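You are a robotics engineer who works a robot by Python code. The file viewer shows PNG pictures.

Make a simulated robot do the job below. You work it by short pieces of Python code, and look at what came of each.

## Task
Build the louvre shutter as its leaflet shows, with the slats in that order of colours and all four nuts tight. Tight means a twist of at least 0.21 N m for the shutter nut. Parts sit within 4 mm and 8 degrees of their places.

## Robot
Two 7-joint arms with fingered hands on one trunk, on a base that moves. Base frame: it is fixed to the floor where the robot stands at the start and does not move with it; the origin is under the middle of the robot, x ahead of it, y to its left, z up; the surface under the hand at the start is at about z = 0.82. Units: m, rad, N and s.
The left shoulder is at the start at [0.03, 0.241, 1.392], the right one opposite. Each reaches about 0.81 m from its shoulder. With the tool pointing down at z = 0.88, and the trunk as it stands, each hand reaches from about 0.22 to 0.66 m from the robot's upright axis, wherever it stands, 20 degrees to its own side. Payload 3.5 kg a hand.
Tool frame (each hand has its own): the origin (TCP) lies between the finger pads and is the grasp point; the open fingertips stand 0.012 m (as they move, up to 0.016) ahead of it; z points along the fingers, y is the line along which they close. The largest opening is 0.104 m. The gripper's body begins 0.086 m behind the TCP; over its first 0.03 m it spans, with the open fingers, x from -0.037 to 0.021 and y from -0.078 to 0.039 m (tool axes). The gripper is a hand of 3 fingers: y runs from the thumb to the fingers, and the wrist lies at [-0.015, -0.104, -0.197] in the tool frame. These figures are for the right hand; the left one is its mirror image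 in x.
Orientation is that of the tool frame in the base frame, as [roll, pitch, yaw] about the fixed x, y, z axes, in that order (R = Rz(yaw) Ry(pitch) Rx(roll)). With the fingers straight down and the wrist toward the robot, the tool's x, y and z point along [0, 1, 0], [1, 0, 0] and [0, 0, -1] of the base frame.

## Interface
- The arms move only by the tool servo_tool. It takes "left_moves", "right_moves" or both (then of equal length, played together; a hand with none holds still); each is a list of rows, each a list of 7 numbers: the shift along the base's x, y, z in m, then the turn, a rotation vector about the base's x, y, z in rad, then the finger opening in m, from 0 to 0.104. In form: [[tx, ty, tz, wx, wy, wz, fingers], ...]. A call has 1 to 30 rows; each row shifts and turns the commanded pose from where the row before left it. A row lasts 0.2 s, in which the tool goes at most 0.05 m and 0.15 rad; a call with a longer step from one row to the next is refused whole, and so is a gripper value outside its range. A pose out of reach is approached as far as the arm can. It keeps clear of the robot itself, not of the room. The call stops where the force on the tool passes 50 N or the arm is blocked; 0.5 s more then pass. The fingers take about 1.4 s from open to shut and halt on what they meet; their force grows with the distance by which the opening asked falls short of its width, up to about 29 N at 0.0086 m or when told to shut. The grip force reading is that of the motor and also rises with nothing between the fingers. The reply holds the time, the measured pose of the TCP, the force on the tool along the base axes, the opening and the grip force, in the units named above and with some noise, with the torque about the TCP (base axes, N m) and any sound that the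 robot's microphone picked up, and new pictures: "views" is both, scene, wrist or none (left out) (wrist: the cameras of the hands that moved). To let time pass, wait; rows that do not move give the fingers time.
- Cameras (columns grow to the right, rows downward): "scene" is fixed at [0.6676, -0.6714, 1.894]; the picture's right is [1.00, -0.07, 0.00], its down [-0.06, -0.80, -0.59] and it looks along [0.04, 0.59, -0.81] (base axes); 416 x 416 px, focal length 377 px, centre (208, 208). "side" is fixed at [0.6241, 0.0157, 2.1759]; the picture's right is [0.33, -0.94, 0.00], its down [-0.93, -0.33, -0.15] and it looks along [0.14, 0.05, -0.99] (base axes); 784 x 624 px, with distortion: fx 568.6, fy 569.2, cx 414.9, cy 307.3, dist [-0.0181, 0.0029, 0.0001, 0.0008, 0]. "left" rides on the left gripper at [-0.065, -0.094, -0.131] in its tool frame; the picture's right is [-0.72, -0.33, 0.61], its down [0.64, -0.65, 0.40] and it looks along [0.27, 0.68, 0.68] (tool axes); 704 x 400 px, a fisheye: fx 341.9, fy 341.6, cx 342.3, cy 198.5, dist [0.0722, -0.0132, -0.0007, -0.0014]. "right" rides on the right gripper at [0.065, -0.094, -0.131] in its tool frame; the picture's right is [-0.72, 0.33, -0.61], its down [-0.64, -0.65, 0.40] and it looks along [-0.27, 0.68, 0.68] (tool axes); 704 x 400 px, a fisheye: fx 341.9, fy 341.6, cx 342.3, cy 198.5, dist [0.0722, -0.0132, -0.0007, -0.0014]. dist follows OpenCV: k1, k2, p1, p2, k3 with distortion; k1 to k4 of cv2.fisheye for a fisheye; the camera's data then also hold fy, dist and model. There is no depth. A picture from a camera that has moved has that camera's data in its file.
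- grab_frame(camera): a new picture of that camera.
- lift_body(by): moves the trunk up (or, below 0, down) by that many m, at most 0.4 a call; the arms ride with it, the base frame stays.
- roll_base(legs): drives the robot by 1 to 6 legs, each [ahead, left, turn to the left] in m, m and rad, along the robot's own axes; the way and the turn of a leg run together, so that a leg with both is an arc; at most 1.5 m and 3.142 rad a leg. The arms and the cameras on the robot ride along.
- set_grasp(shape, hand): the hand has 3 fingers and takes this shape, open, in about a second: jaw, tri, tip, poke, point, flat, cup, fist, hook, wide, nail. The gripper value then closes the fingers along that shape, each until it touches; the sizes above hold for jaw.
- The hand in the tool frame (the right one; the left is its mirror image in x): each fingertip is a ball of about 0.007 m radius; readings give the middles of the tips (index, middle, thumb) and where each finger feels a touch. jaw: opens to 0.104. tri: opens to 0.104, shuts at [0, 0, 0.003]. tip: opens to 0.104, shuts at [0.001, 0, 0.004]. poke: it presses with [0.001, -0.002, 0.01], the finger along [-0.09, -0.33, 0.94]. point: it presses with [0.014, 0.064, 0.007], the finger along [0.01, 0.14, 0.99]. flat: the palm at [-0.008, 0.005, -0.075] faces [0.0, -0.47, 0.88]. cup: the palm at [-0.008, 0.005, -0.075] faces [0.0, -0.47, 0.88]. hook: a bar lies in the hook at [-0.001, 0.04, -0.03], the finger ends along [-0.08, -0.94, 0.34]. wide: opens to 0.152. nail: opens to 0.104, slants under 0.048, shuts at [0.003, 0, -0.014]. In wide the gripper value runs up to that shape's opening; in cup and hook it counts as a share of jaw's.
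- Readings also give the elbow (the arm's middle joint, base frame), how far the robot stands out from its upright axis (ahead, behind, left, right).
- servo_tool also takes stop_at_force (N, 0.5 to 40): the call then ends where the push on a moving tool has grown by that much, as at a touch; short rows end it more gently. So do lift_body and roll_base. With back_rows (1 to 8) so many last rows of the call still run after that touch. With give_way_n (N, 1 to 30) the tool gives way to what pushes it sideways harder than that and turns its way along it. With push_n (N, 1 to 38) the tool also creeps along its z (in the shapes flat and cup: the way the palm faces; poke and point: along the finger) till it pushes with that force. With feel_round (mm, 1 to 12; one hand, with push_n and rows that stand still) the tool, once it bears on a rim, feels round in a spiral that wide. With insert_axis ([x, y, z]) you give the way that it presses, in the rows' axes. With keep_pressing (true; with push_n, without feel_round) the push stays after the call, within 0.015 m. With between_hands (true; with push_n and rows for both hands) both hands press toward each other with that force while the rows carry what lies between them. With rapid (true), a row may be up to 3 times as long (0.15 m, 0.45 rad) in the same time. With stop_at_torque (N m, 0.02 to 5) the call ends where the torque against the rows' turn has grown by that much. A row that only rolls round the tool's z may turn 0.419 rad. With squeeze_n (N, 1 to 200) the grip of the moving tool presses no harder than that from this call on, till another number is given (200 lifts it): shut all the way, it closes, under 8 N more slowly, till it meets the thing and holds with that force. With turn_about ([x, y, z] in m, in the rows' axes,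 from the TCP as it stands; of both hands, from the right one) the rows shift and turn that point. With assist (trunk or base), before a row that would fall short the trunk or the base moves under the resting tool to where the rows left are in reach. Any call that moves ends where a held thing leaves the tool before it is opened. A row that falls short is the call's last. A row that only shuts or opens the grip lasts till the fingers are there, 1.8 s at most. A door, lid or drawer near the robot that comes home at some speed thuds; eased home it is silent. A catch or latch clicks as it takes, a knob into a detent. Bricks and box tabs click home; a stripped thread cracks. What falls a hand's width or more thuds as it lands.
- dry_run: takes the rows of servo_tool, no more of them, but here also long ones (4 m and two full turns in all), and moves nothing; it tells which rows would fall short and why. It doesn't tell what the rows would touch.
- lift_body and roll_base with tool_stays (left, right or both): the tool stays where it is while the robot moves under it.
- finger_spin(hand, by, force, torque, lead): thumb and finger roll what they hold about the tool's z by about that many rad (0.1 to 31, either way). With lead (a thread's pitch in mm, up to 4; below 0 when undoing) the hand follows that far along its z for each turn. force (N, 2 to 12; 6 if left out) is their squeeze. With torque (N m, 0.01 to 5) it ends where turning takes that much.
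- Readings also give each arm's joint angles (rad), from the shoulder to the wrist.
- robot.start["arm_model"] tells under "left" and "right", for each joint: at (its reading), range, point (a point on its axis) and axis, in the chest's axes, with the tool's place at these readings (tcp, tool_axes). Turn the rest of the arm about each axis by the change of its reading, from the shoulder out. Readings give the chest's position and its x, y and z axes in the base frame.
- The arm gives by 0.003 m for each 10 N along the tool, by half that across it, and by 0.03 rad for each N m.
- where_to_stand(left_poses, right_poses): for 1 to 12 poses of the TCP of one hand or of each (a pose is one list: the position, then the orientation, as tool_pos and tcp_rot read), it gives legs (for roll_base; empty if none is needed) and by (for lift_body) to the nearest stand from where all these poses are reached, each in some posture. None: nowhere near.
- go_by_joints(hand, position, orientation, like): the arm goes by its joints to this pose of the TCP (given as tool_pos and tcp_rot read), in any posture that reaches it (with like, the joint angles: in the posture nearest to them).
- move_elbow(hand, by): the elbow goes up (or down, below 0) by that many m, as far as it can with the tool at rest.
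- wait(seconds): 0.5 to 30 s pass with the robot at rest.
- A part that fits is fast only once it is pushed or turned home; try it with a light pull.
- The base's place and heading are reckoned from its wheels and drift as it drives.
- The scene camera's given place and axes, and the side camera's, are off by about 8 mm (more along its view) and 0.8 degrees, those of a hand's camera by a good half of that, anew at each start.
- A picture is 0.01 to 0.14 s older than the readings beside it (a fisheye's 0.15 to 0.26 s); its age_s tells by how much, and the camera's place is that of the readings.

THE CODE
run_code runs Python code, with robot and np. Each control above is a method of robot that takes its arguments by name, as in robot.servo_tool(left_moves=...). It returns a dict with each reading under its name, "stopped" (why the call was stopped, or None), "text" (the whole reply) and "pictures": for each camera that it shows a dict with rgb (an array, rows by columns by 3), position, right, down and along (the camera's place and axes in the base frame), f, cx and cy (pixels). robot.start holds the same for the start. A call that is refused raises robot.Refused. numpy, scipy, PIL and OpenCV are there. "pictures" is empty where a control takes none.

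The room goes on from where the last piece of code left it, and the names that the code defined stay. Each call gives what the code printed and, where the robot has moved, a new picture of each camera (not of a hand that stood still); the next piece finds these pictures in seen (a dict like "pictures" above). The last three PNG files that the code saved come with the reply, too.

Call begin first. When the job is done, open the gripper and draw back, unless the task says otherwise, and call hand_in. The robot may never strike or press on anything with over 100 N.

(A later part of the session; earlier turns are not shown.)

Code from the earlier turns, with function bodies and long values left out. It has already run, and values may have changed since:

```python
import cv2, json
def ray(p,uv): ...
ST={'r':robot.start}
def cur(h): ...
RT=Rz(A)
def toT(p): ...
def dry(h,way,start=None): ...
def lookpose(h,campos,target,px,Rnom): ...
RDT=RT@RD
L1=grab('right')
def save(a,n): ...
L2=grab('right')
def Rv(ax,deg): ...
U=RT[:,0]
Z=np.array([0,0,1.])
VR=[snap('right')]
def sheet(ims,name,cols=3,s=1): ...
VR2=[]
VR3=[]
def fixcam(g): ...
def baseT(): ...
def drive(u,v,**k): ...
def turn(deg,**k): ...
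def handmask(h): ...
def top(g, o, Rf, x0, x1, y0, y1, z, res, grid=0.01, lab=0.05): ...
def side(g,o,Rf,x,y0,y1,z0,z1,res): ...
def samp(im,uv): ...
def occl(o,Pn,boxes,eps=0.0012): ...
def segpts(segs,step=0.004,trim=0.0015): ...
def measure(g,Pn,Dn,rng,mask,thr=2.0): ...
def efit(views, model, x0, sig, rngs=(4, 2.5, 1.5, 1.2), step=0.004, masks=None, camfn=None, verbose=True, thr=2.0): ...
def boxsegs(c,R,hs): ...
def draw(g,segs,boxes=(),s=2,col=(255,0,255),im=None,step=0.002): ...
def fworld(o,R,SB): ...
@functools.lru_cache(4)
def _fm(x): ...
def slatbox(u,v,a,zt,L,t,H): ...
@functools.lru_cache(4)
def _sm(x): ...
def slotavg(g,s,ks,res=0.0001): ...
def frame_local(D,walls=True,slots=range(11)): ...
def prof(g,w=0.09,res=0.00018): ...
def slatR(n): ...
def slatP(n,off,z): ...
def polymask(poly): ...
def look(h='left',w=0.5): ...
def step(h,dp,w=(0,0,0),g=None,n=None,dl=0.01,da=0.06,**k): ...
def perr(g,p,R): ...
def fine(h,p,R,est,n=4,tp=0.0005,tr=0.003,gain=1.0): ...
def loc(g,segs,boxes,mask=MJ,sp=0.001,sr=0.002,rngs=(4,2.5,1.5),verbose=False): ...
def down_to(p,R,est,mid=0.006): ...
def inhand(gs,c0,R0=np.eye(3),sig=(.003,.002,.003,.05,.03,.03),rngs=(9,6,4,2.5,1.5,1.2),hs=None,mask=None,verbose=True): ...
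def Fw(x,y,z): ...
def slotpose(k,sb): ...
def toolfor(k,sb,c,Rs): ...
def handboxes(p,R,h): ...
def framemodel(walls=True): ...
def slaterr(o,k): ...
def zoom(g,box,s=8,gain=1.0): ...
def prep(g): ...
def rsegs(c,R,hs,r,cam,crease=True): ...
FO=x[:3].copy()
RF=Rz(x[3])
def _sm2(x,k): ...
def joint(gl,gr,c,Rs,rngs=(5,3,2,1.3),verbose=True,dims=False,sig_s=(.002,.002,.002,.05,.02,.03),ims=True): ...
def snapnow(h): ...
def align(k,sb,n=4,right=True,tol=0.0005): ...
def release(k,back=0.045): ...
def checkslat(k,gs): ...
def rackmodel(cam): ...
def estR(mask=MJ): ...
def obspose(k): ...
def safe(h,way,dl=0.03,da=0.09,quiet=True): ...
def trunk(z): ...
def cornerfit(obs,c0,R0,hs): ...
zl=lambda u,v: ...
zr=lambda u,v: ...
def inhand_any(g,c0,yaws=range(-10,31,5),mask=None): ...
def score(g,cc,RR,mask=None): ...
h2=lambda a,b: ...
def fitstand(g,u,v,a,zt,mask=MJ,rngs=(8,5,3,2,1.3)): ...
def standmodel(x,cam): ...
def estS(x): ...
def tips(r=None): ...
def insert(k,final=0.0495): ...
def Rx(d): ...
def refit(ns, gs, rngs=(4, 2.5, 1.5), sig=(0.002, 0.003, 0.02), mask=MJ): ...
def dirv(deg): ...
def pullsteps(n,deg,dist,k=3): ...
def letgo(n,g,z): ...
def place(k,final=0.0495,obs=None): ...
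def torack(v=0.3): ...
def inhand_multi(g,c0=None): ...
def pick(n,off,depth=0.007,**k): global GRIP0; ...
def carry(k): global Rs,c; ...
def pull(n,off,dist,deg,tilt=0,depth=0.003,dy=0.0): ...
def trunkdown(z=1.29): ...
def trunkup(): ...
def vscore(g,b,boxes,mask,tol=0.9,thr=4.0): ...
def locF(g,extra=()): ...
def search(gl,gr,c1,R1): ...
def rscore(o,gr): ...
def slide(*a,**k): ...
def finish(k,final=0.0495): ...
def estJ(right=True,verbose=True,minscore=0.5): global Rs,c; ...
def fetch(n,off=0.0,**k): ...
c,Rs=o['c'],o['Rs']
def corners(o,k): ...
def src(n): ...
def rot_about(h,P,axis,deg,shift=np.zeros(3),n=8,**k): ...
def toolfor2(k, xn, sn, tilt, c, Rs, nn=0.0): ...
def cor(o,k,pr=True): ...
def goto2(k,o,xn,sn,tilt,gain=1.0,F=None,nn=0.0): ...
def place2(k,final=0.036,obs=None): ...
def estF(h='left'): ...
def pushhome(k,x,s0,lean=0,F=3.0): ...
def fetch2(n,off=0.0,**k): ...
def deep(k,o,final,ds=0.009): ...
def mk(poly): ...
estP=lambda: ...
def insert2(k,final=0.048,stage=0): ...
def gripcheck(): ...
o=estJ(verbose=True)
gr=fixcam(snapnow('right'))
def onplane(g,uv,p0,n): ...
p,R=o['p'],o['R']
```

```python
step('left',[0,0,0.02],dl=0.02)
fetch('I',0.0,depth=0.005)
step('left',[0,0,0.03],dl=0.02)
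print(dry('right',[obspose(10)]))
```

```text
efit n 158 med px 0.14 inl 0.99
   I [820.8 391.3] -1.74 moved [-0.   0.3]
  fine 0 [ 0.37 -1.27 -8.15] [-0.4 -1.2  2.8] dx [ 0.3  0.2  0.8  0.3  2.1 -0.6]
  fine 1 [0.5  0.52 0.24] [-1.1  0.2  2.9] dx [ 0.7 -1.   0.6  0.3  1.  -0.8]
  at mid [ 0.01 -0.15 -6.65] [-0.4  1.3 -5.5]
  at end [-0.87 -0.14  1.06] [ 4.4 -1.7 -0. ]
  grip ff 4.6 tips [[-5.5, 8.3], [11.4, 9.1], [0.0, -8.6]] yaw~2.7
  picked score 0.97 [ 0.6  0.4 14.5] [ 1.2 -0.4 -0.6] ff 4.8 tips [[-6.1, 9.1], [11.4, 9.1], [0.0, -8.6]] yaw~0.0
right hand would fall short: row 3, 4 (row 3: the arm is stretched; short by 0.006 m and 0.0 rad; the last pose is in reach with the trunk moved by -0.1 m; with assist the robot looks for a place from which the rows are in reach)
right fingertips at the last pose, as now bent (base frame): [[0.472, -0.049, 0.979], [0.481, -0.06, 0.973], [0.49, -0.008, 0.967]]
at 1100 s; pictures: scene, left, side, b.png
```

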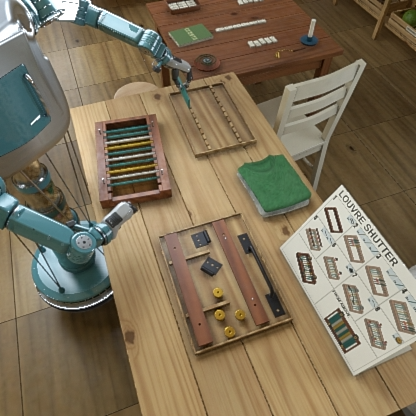

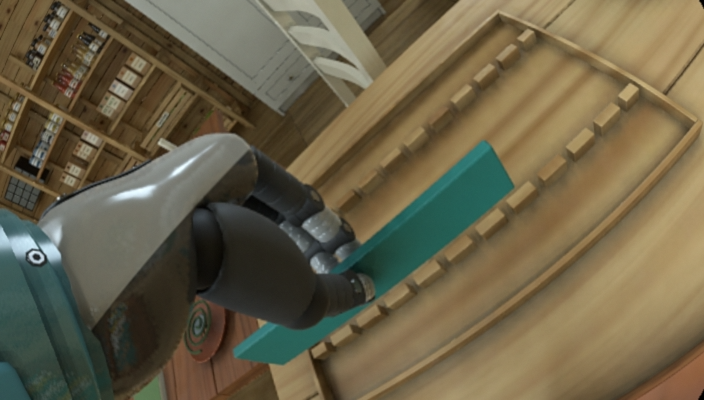

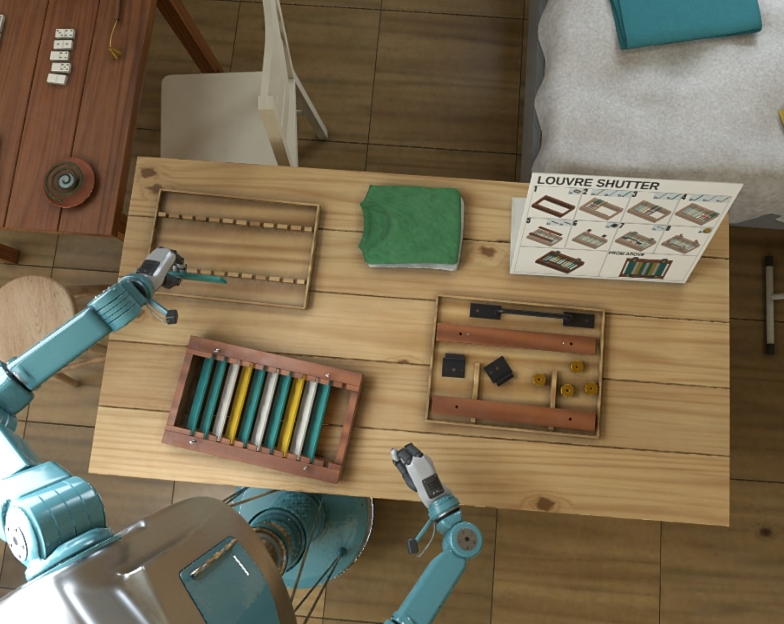

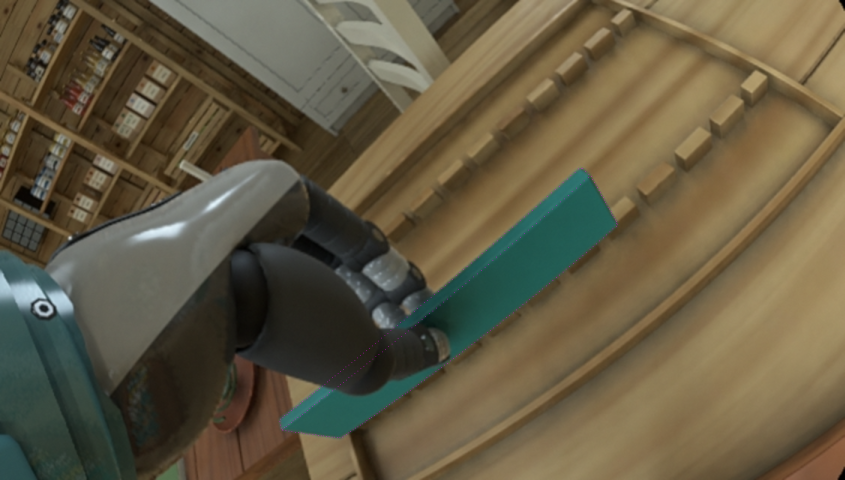

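```python
p,R=obspose(10)
for dpp in (-0.015*U+[0,0,0.008],-0.025*U+[0,0,0.012],-0.025*U+[0,0,0.02]):
    t=dry('right',[(p+dpp,R)]);print(t[:80])
    if 'every row' in t: break
safe('right',[(p+dpp,R)])
carry(10)
o=estJ(verbose=True);e=cor(o,10);print(tips());sheet(o['ims'],'a.png',1,0.7)
```

```text
every row is in reach
right fingertips at the last pose, as now bent (base frame
  carry score 0.95 [-0.4  0.5 15.1] [ 2.7 -2.5  0.6]
efit n 1049 med px 0.19 inl 0.80
  inhand c [-0.03 -0.21 14.55] rot [ 4.75 -2.6   0.25] sd [0.1  0.12 0.2  2.32 2.26 1.34] dL [-0.5 -0.2 -0.3  2.3 -3.7 -1.4] dR [ 0.1 -0.4  0.2 -0.1  0.7  0.4] 
efit n 1127 med px 0.18 inl 0.83
  inhand c [ 0.09 -0.1  13.84] rot [ 0.67 -1.23 -2.61] sd [0.07 0.08 0.12 1.4  1.49 0.98] dL [-0.1 -0.   0.  -0.5 -0.5 -0.4] dR [-0.   0.1 -0.1  0.3  0.  -0.1] 
efit n 1129 med px 0.18 inl 0.84
  inhand c [-0.03  0.08 14.12] rot [ 0.81 -1.   -2.78] sd [0.07 0.08 0.12 1.39 1.42 0.95] dL [-0.1 -0.1 -0.  -0.  -1.1 -0.6] dR [ 0.  -0.  -0.1  0.2  0.2 -0. ] 
   [1.00 0.82]  near [-91.1   5.6 -39.5] far [ 96.6  -4.7 -44.7] roll -1.7 inhand [-0.   0.1 14.1] [ 0.8 -1.  -2.8] F [0.1 0.2 0.6]
ff 4.2 tips [[-5.6, 8.8], [10.5, 8.7], [0.6, -8.8]] yaw~-0.4
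at 1108 s; pictures: scene, right, left, side, a.png
```

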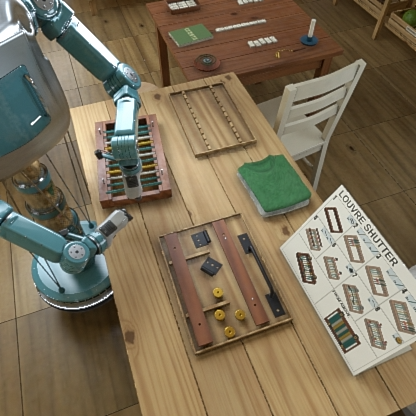

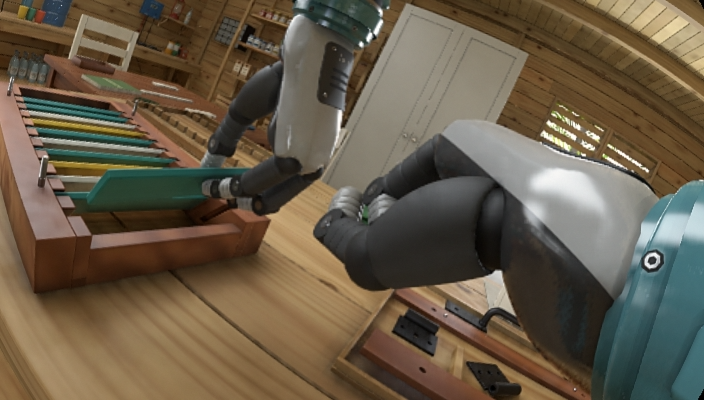

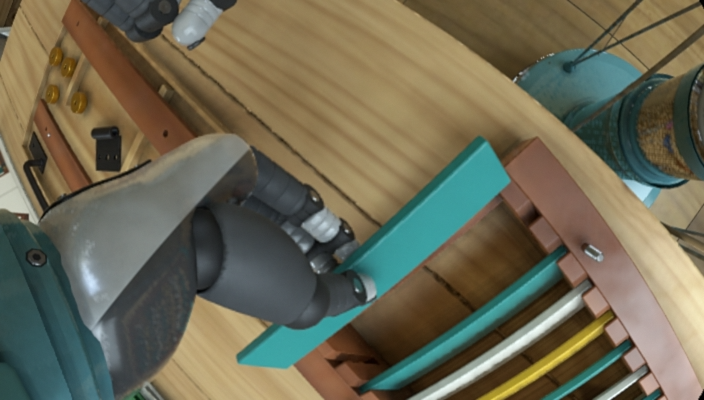

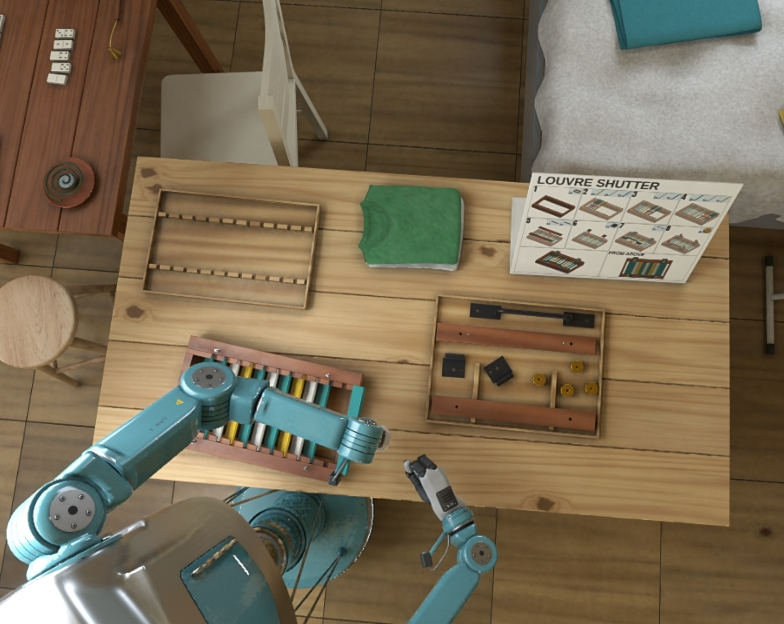

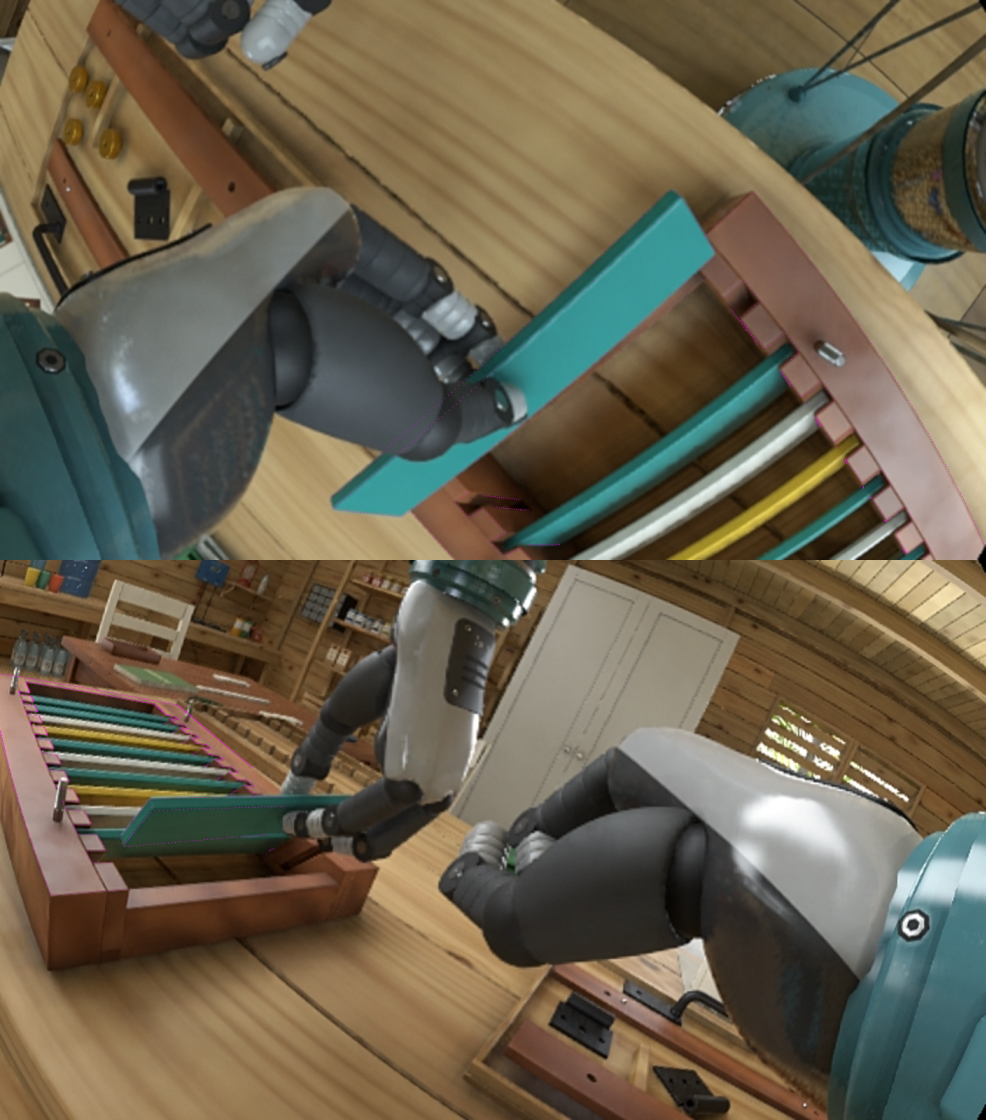

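```python
insert2(10,0.0235)
```

```text
[0.99 0.79]  near [-91.7   1.  -43.2] far [ 96.3  -1.6 -41.7] roll -1.3 inhand [ 0.1 -0.2 13.7] [ 1.3 -3.  -0.5] F [-0.1  0.3  0.3]
   [1.00 0.71]  near [-96.3   0.1 -26.2] far [ 91.3  -0.3 -14. ] roll -0.3 inhand [ 0.1 -0.2 13.9] [ 1.4 -2.8 -0.7] F [-0.3  0.5  0.5]
   [1.00 0.72]  near [-95.6   0.2 -17.2] far [92.1 -0.8 -5.6] roll 0.2 inhand [-0.1  0.3 14.5] [ 1.6 -2.4 -1. ] F [-0.1  0.3  0.4]
   [1.00 0.70]  near [-96.1  -0.  -19.8] far [91.5  0.1 -7. ] roll 0.4 inhand [-0.1  0.2 14.3] [ 1.6 -2.4 -0.9] F [0.3 0.2 0.2]
   [1.00 0.84]  near [-96.9  -0.1  -6.4] far [90.7 -0.2  6.1] roll 0.5 inhand [ 0.1  0.1 14.5] [ 2.2 -2.1 -1.1] F [-0.3 -0.3  0.5]
   [0.99 0.88]  near [-94.9   0.3  -5. ] far [92.6  0.2  9.1] roll -0.4 inhand [ 0.   0.1 14.4] [ 1.8 -2.3 -0.8] F [-0.1  0.5  0.3]
   [0.99 0.86]  near [-94.    0.4  -5.4] far [93.4  0.2  9.5] roll -0.2 inhand [ 0.   0.  14.3] [ 1.8 -2.6 -0.8] F [-0.2 -0.1  0. ]
   [0.97 0.93]  near [-94.   -0.4  10.2] far [94.  -1.1 11. ] roll -1.1 inhand [-0.2  0.1 14.5] [ 1.4 -2.4 -1.4] F [-0.1  0.2  0. ]
   [0.94 0.93]  near [-93.9  -0.   18.2] far [94.1 -0.6 19. ] roll -0.5 inhand [-0.3  0.2 14.6] [ 1.5 -2.3 -1.3] F [0.1 0.3 0.3]
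   [0.90 0.93]  near [-93.4  -0.2  24.7] far [94.6 -0.9 23.8] roll -0.3 inhand [-0.3  0.3 14.7] [ 1.2 -2.2 -1.7] F [ 0.1 -0.   0.4]
  slat 10 depth 46.7 tilt -0.57 deg x 0.0
at 1129 s; pictures: scene, left, side, a.png
```

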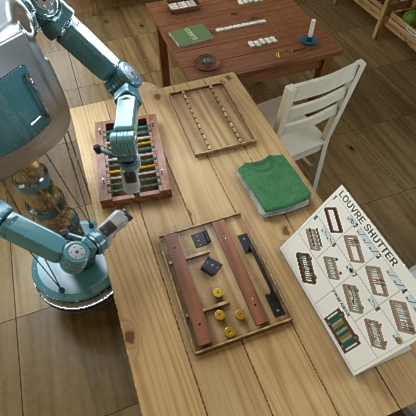

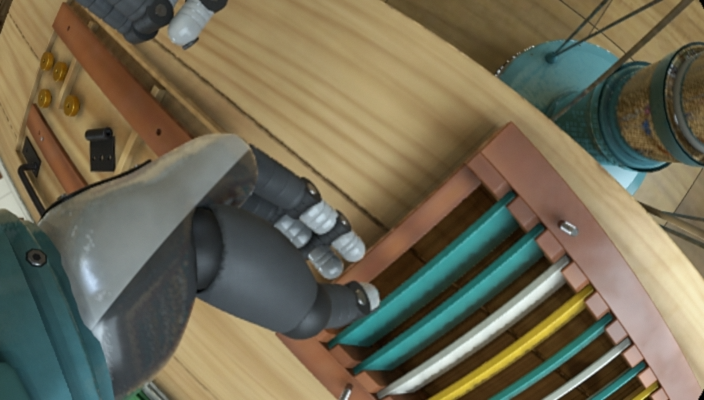

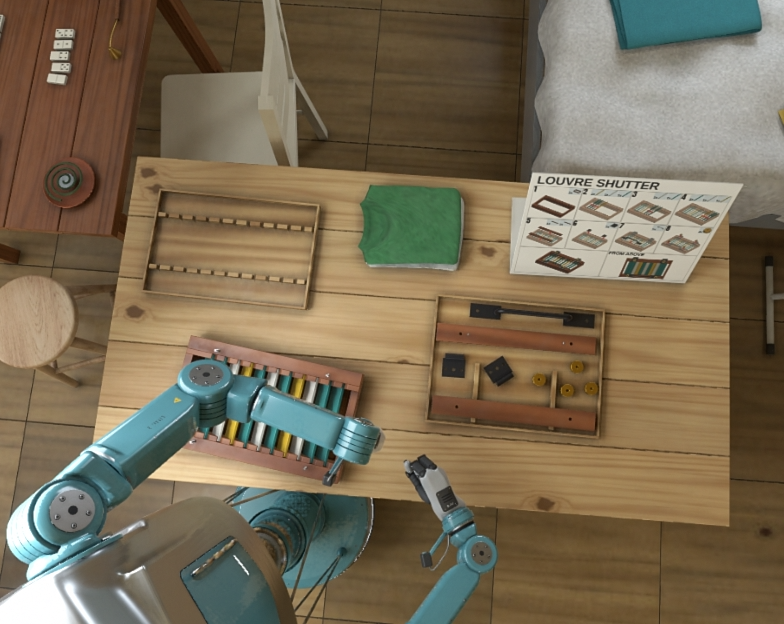

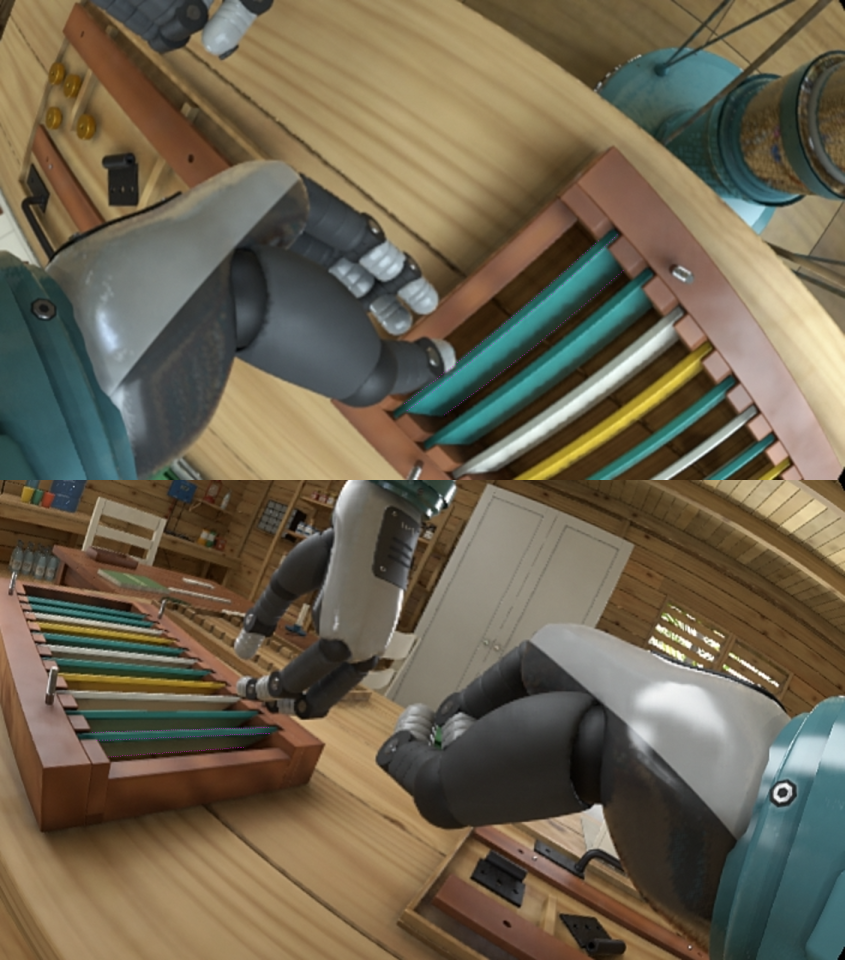

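```python
import os
sheet([L1,L2],'c.png',1,2)
p,R=cur('left')
way=[(p+[0,0,0.03],R)]
safe('left',way)
R0=Rv(Z,-90-8.6)@RDT
Vc=[]
for cam,tg_ in ((Fw(-0.03,-0.03,0.22),Fw(0,0.0,0)),):
    pp,RR=lookpose('left',cam,tg_,(500,200),Rv(Z,-70)@RDT@Rx(-20))
    print(toT(pp),dry('left',[(pp,RR)])[:200])
```

```text
[0.614  0.2126 0.9448] every row is in reach
left fingertips at the last pose, as now bent (base frame): [[0.542, 0.352, 0.933], [0.555, 0.362, 0.937], [0.528, 0.373, 0.949]]
at 1129 s; pictures: scene, left, side, c.png
```

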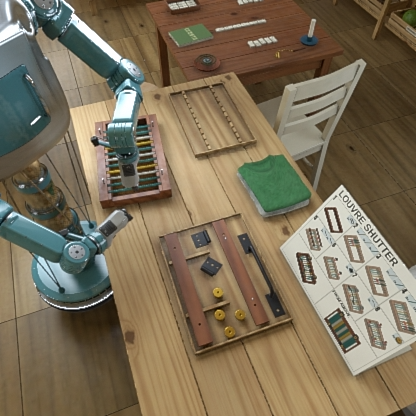

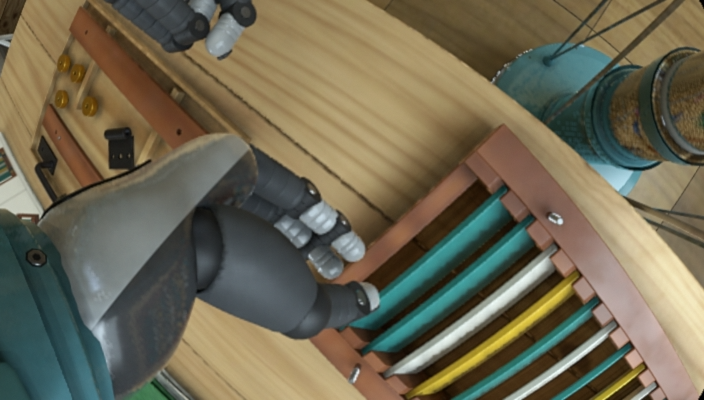

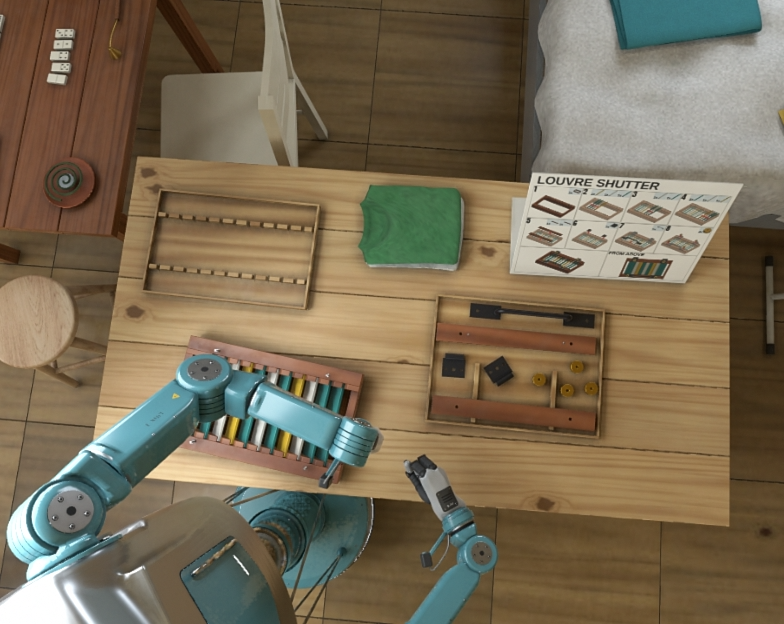

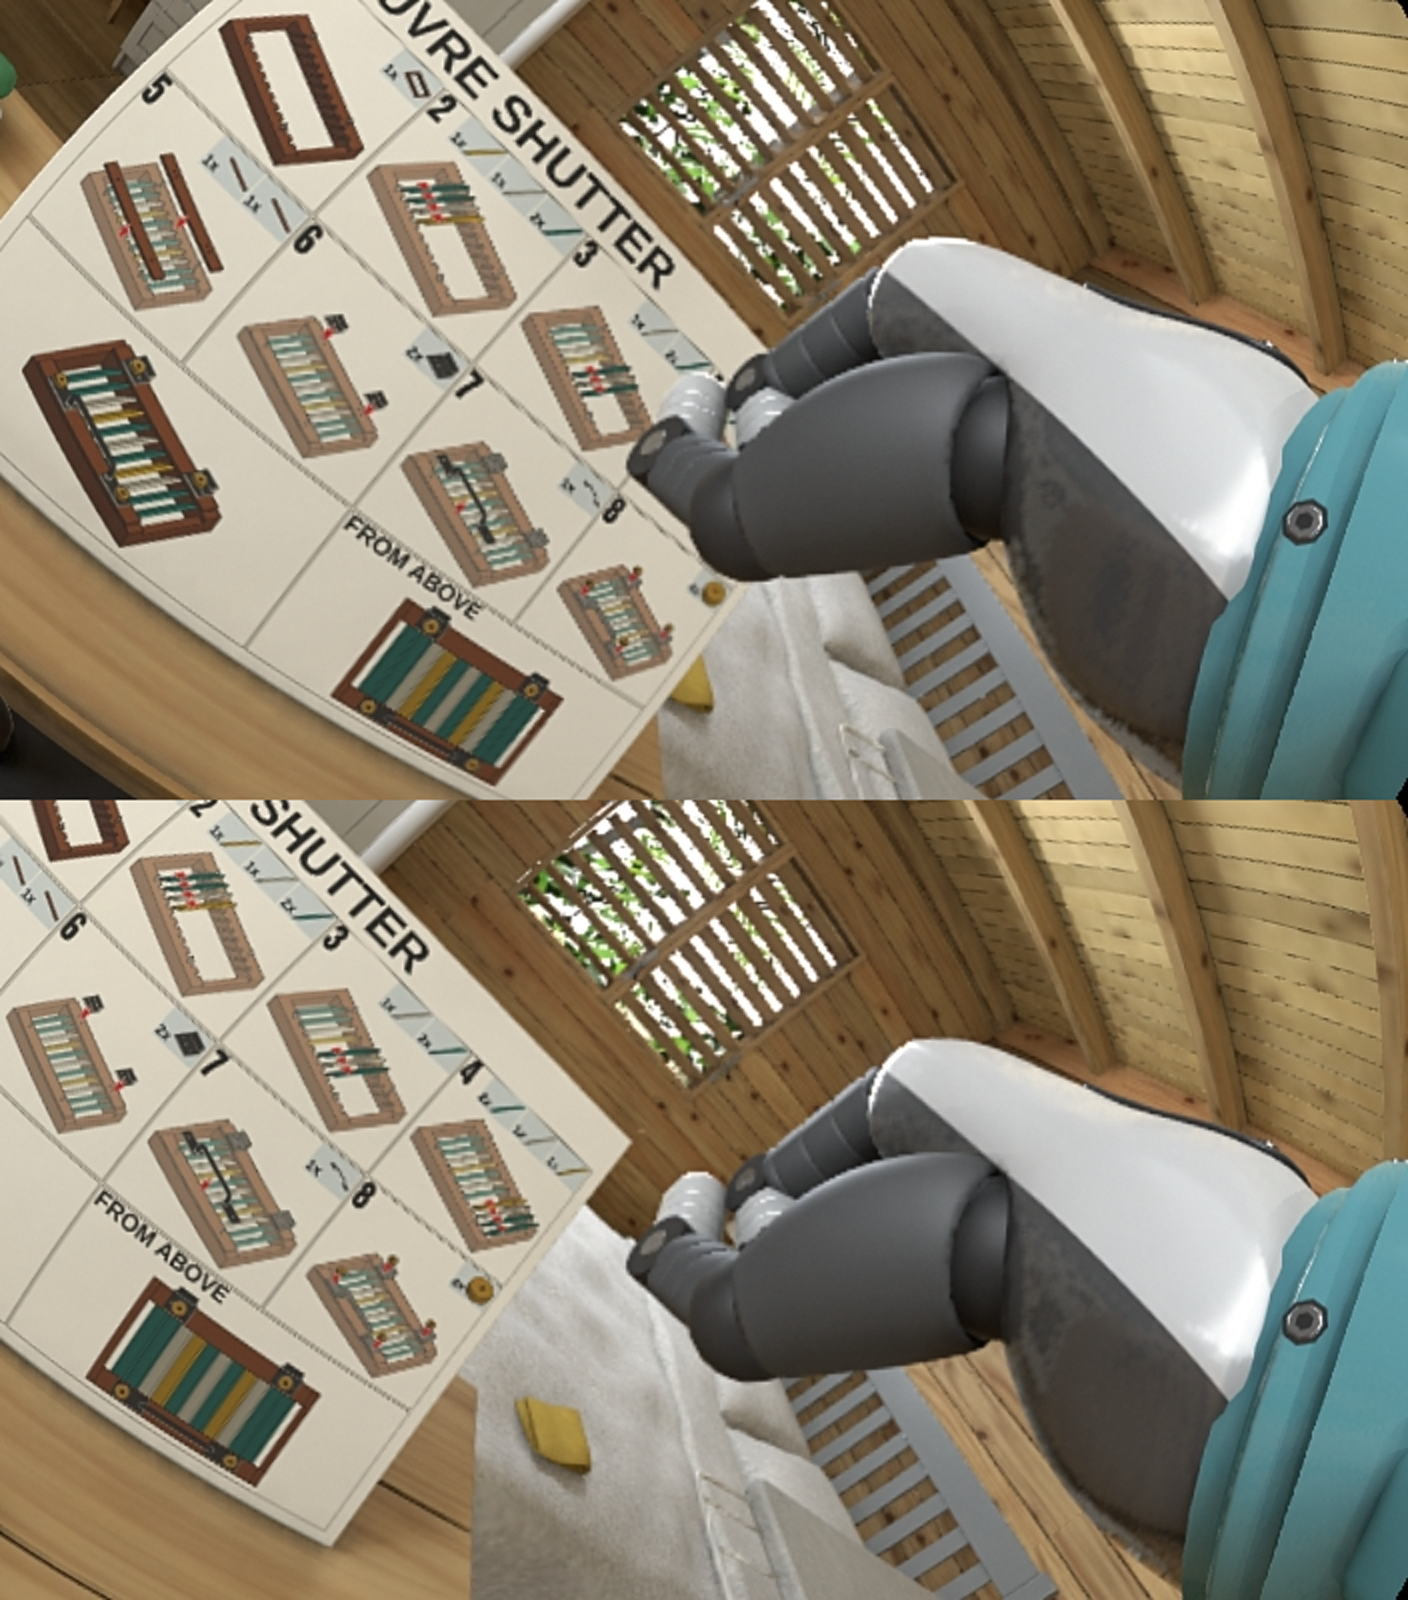

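```python
Vc=[]
for y in (-0.10,0.02,0.14):
    pp,RR=lookpose('left',Fw(0.0,y+0.03,0.22),Fw(0,y,0),(520,190),Rv(Z,-70)@RDT@Rx(-20))
    safe('left',[(pp,RR)]);Vc.append(estF())
sheet(Vc,'a.png',2,1)
sheet([top(g,FO,RF,-0.13,0.13,-0.21,0.21,FO[2]-0.004,0.0004) for g in Vc],'b.png',1,1)
```

```text
at 1136 s; pictures: scene, left, side, a.png, b.png
```

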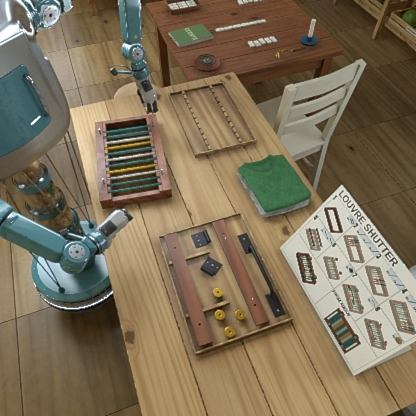

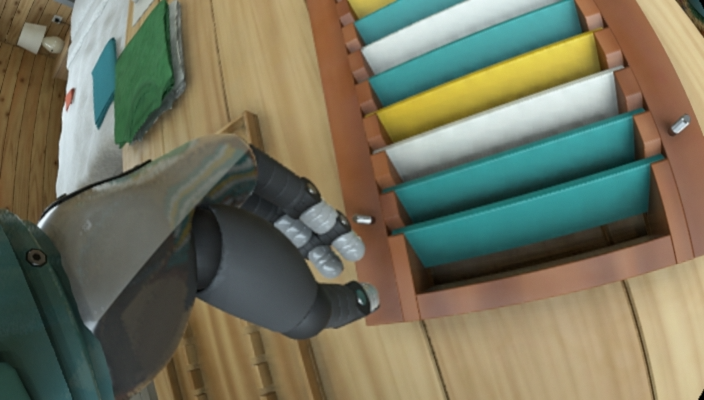

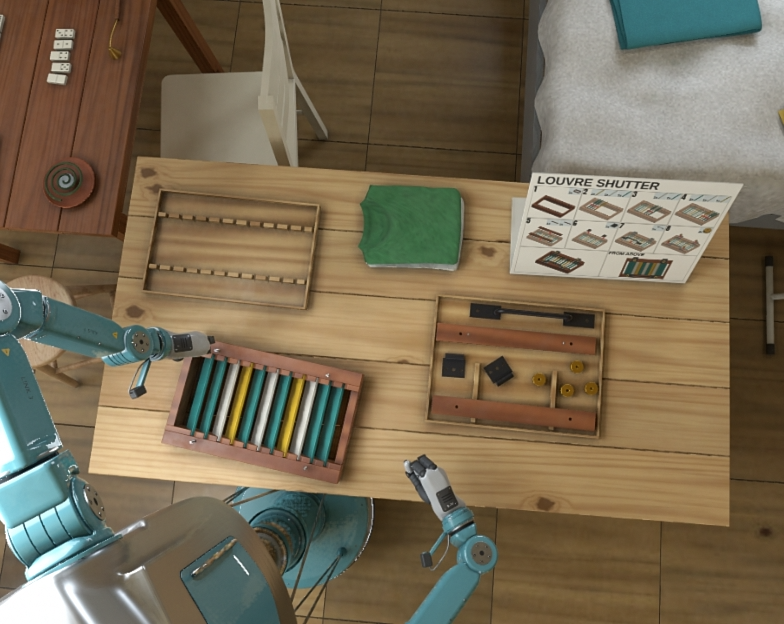

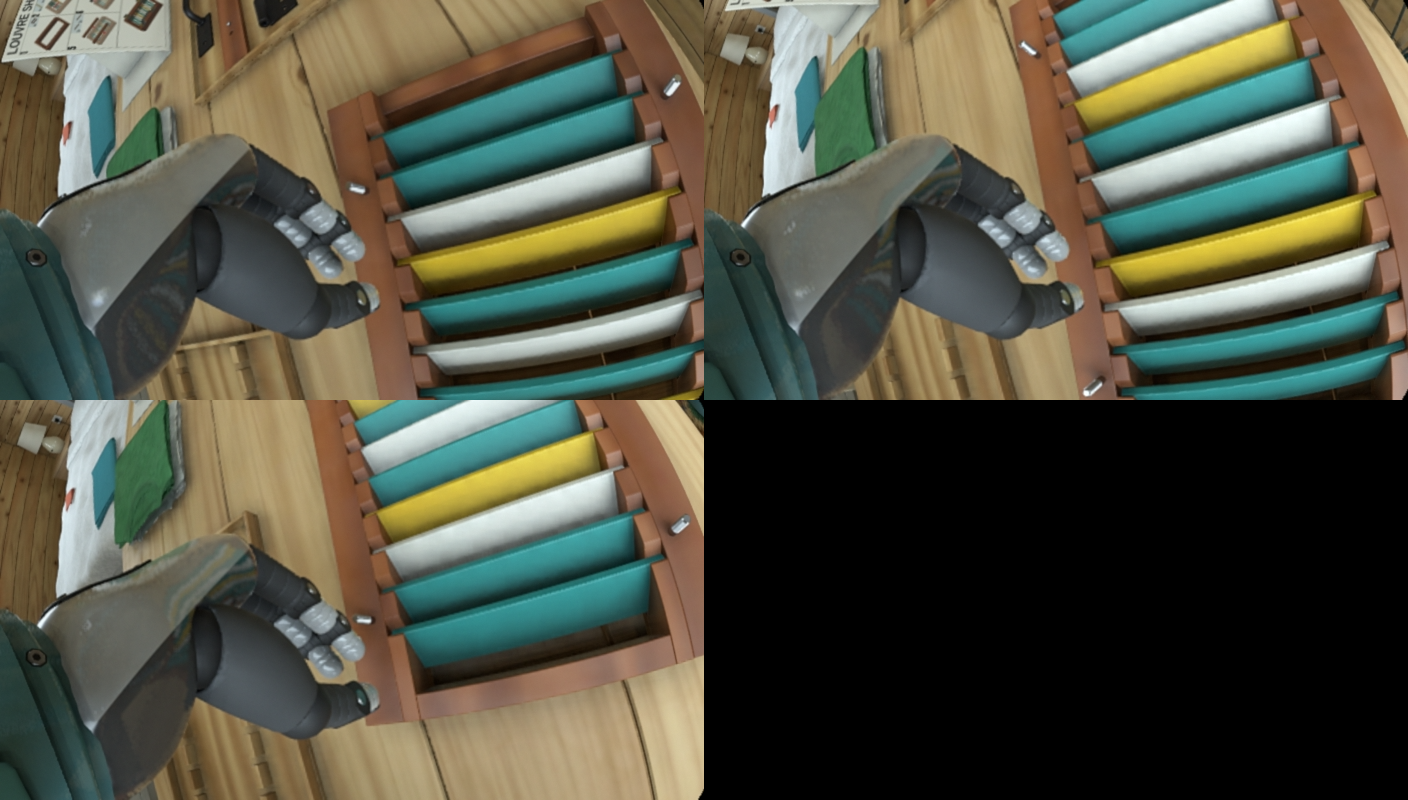

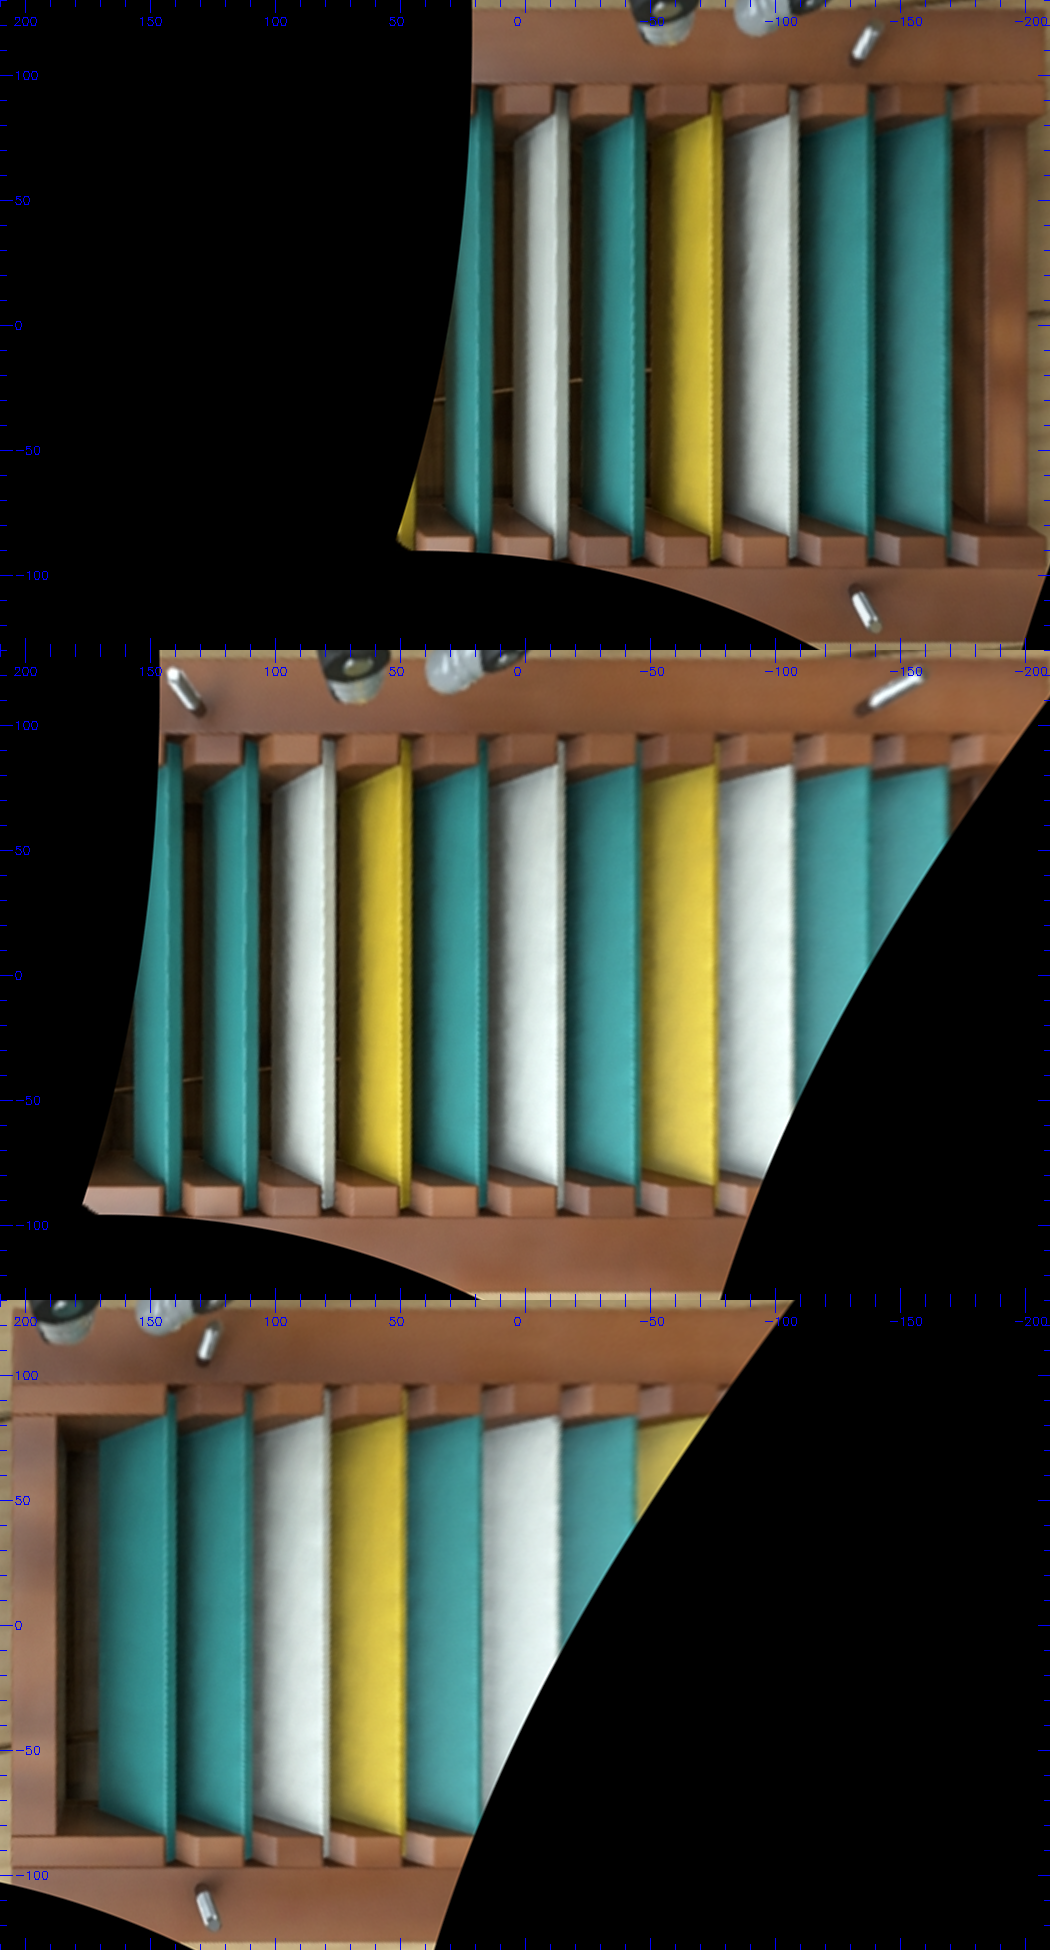

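```python
print(len(VR),len(VR2),len(VR3))
for g in VR3: print(toT(g['position']).round(3),list(g.keys())[:30] if g is VR3[0] else '')
sheet(VR3,'a.png',3,0.7)
```

```text
11 11 11
[ 0.509 -0.417  1.194] ['position', 'right', 'down', 'along', 'f', 'cx', 'cy', 'fy', 'dist', 'model', 'age_s', 'rgb', 'tp', 'tR', 'hand', 'q', 'base', 'shape', 'width', 'kp', 'ds', 'sz']
[ 0.45  -0.353  1.152] 
[ 0.562 -0.261  1.129] 
[ 0.464 -0.491  1.148] 
[ 0.518 -0.505  1.156] 
[ 0.572 -0.345  1.169] 
[ 0.486 -0.307  1.184] 
[ 0.503 -0.374  1.141] 
[ 0.542 -0.355  1.172] 
[ 0.42  -0.374  1.093] 
[ 0.542 -0.356  1.114]
at 1136 s; pictures: a.png
```

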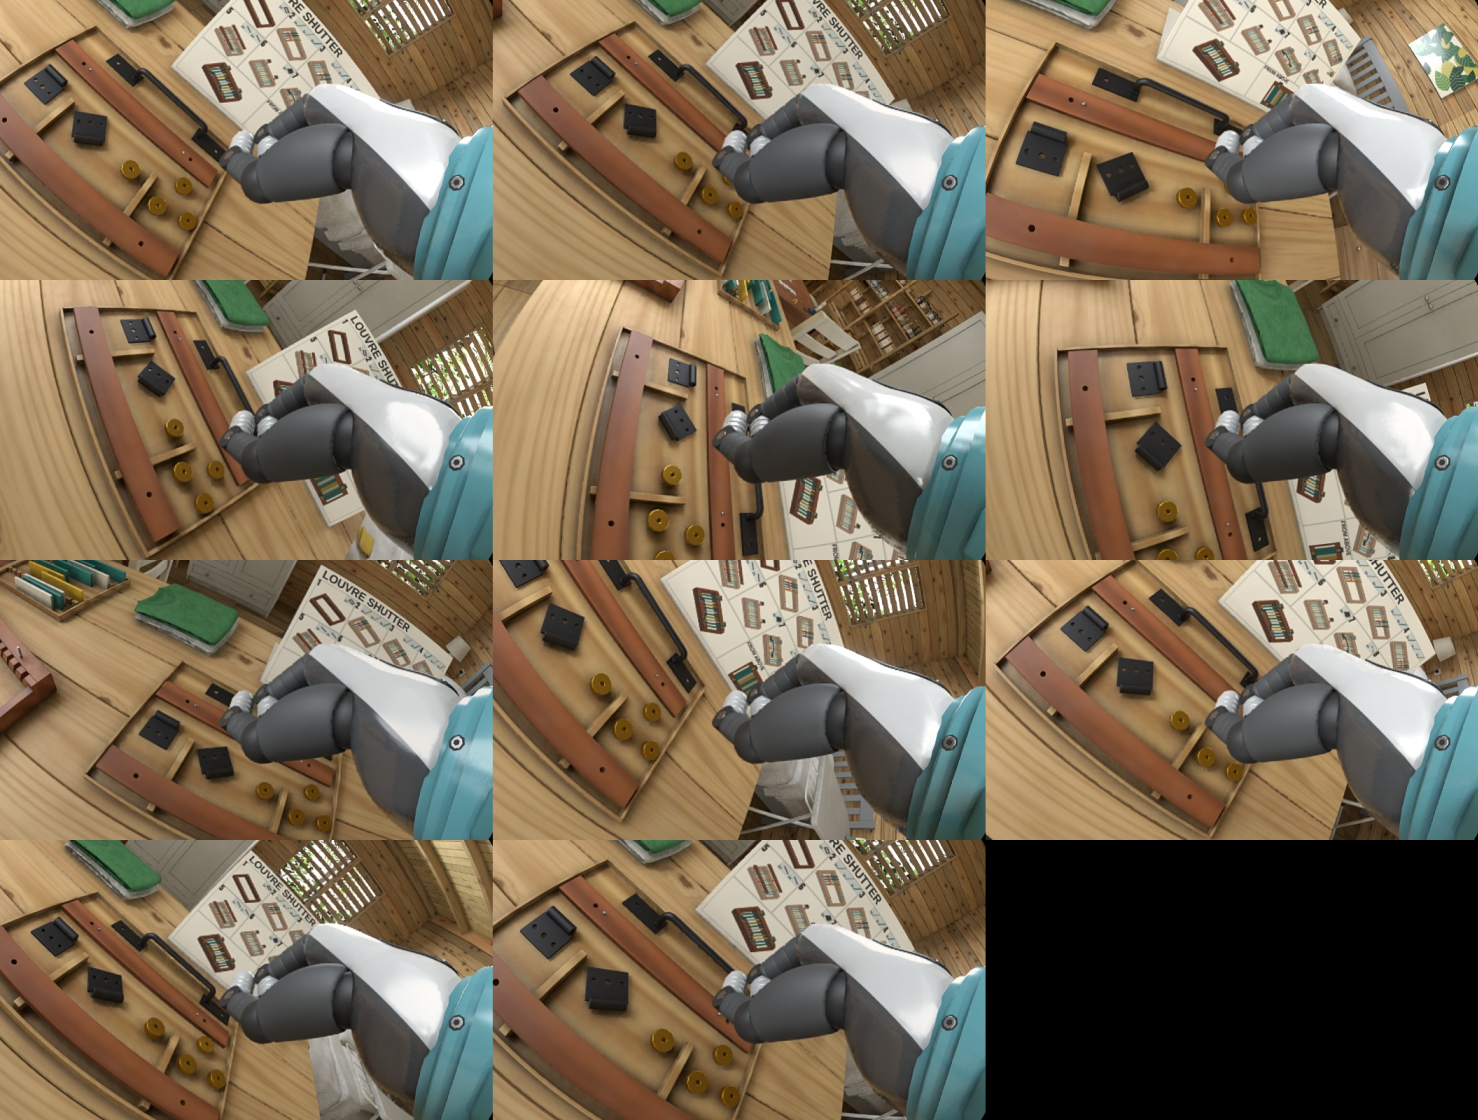

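```python
O0=np.zeros(3)
sheet([top(VR3[i],O0,RT,0.52,0.88,-0.60,-0.15,0.832,0.0004) for i in (10,2)],'a.png',1,1)
```

```text
at 1136 s; pictures: a.png
```

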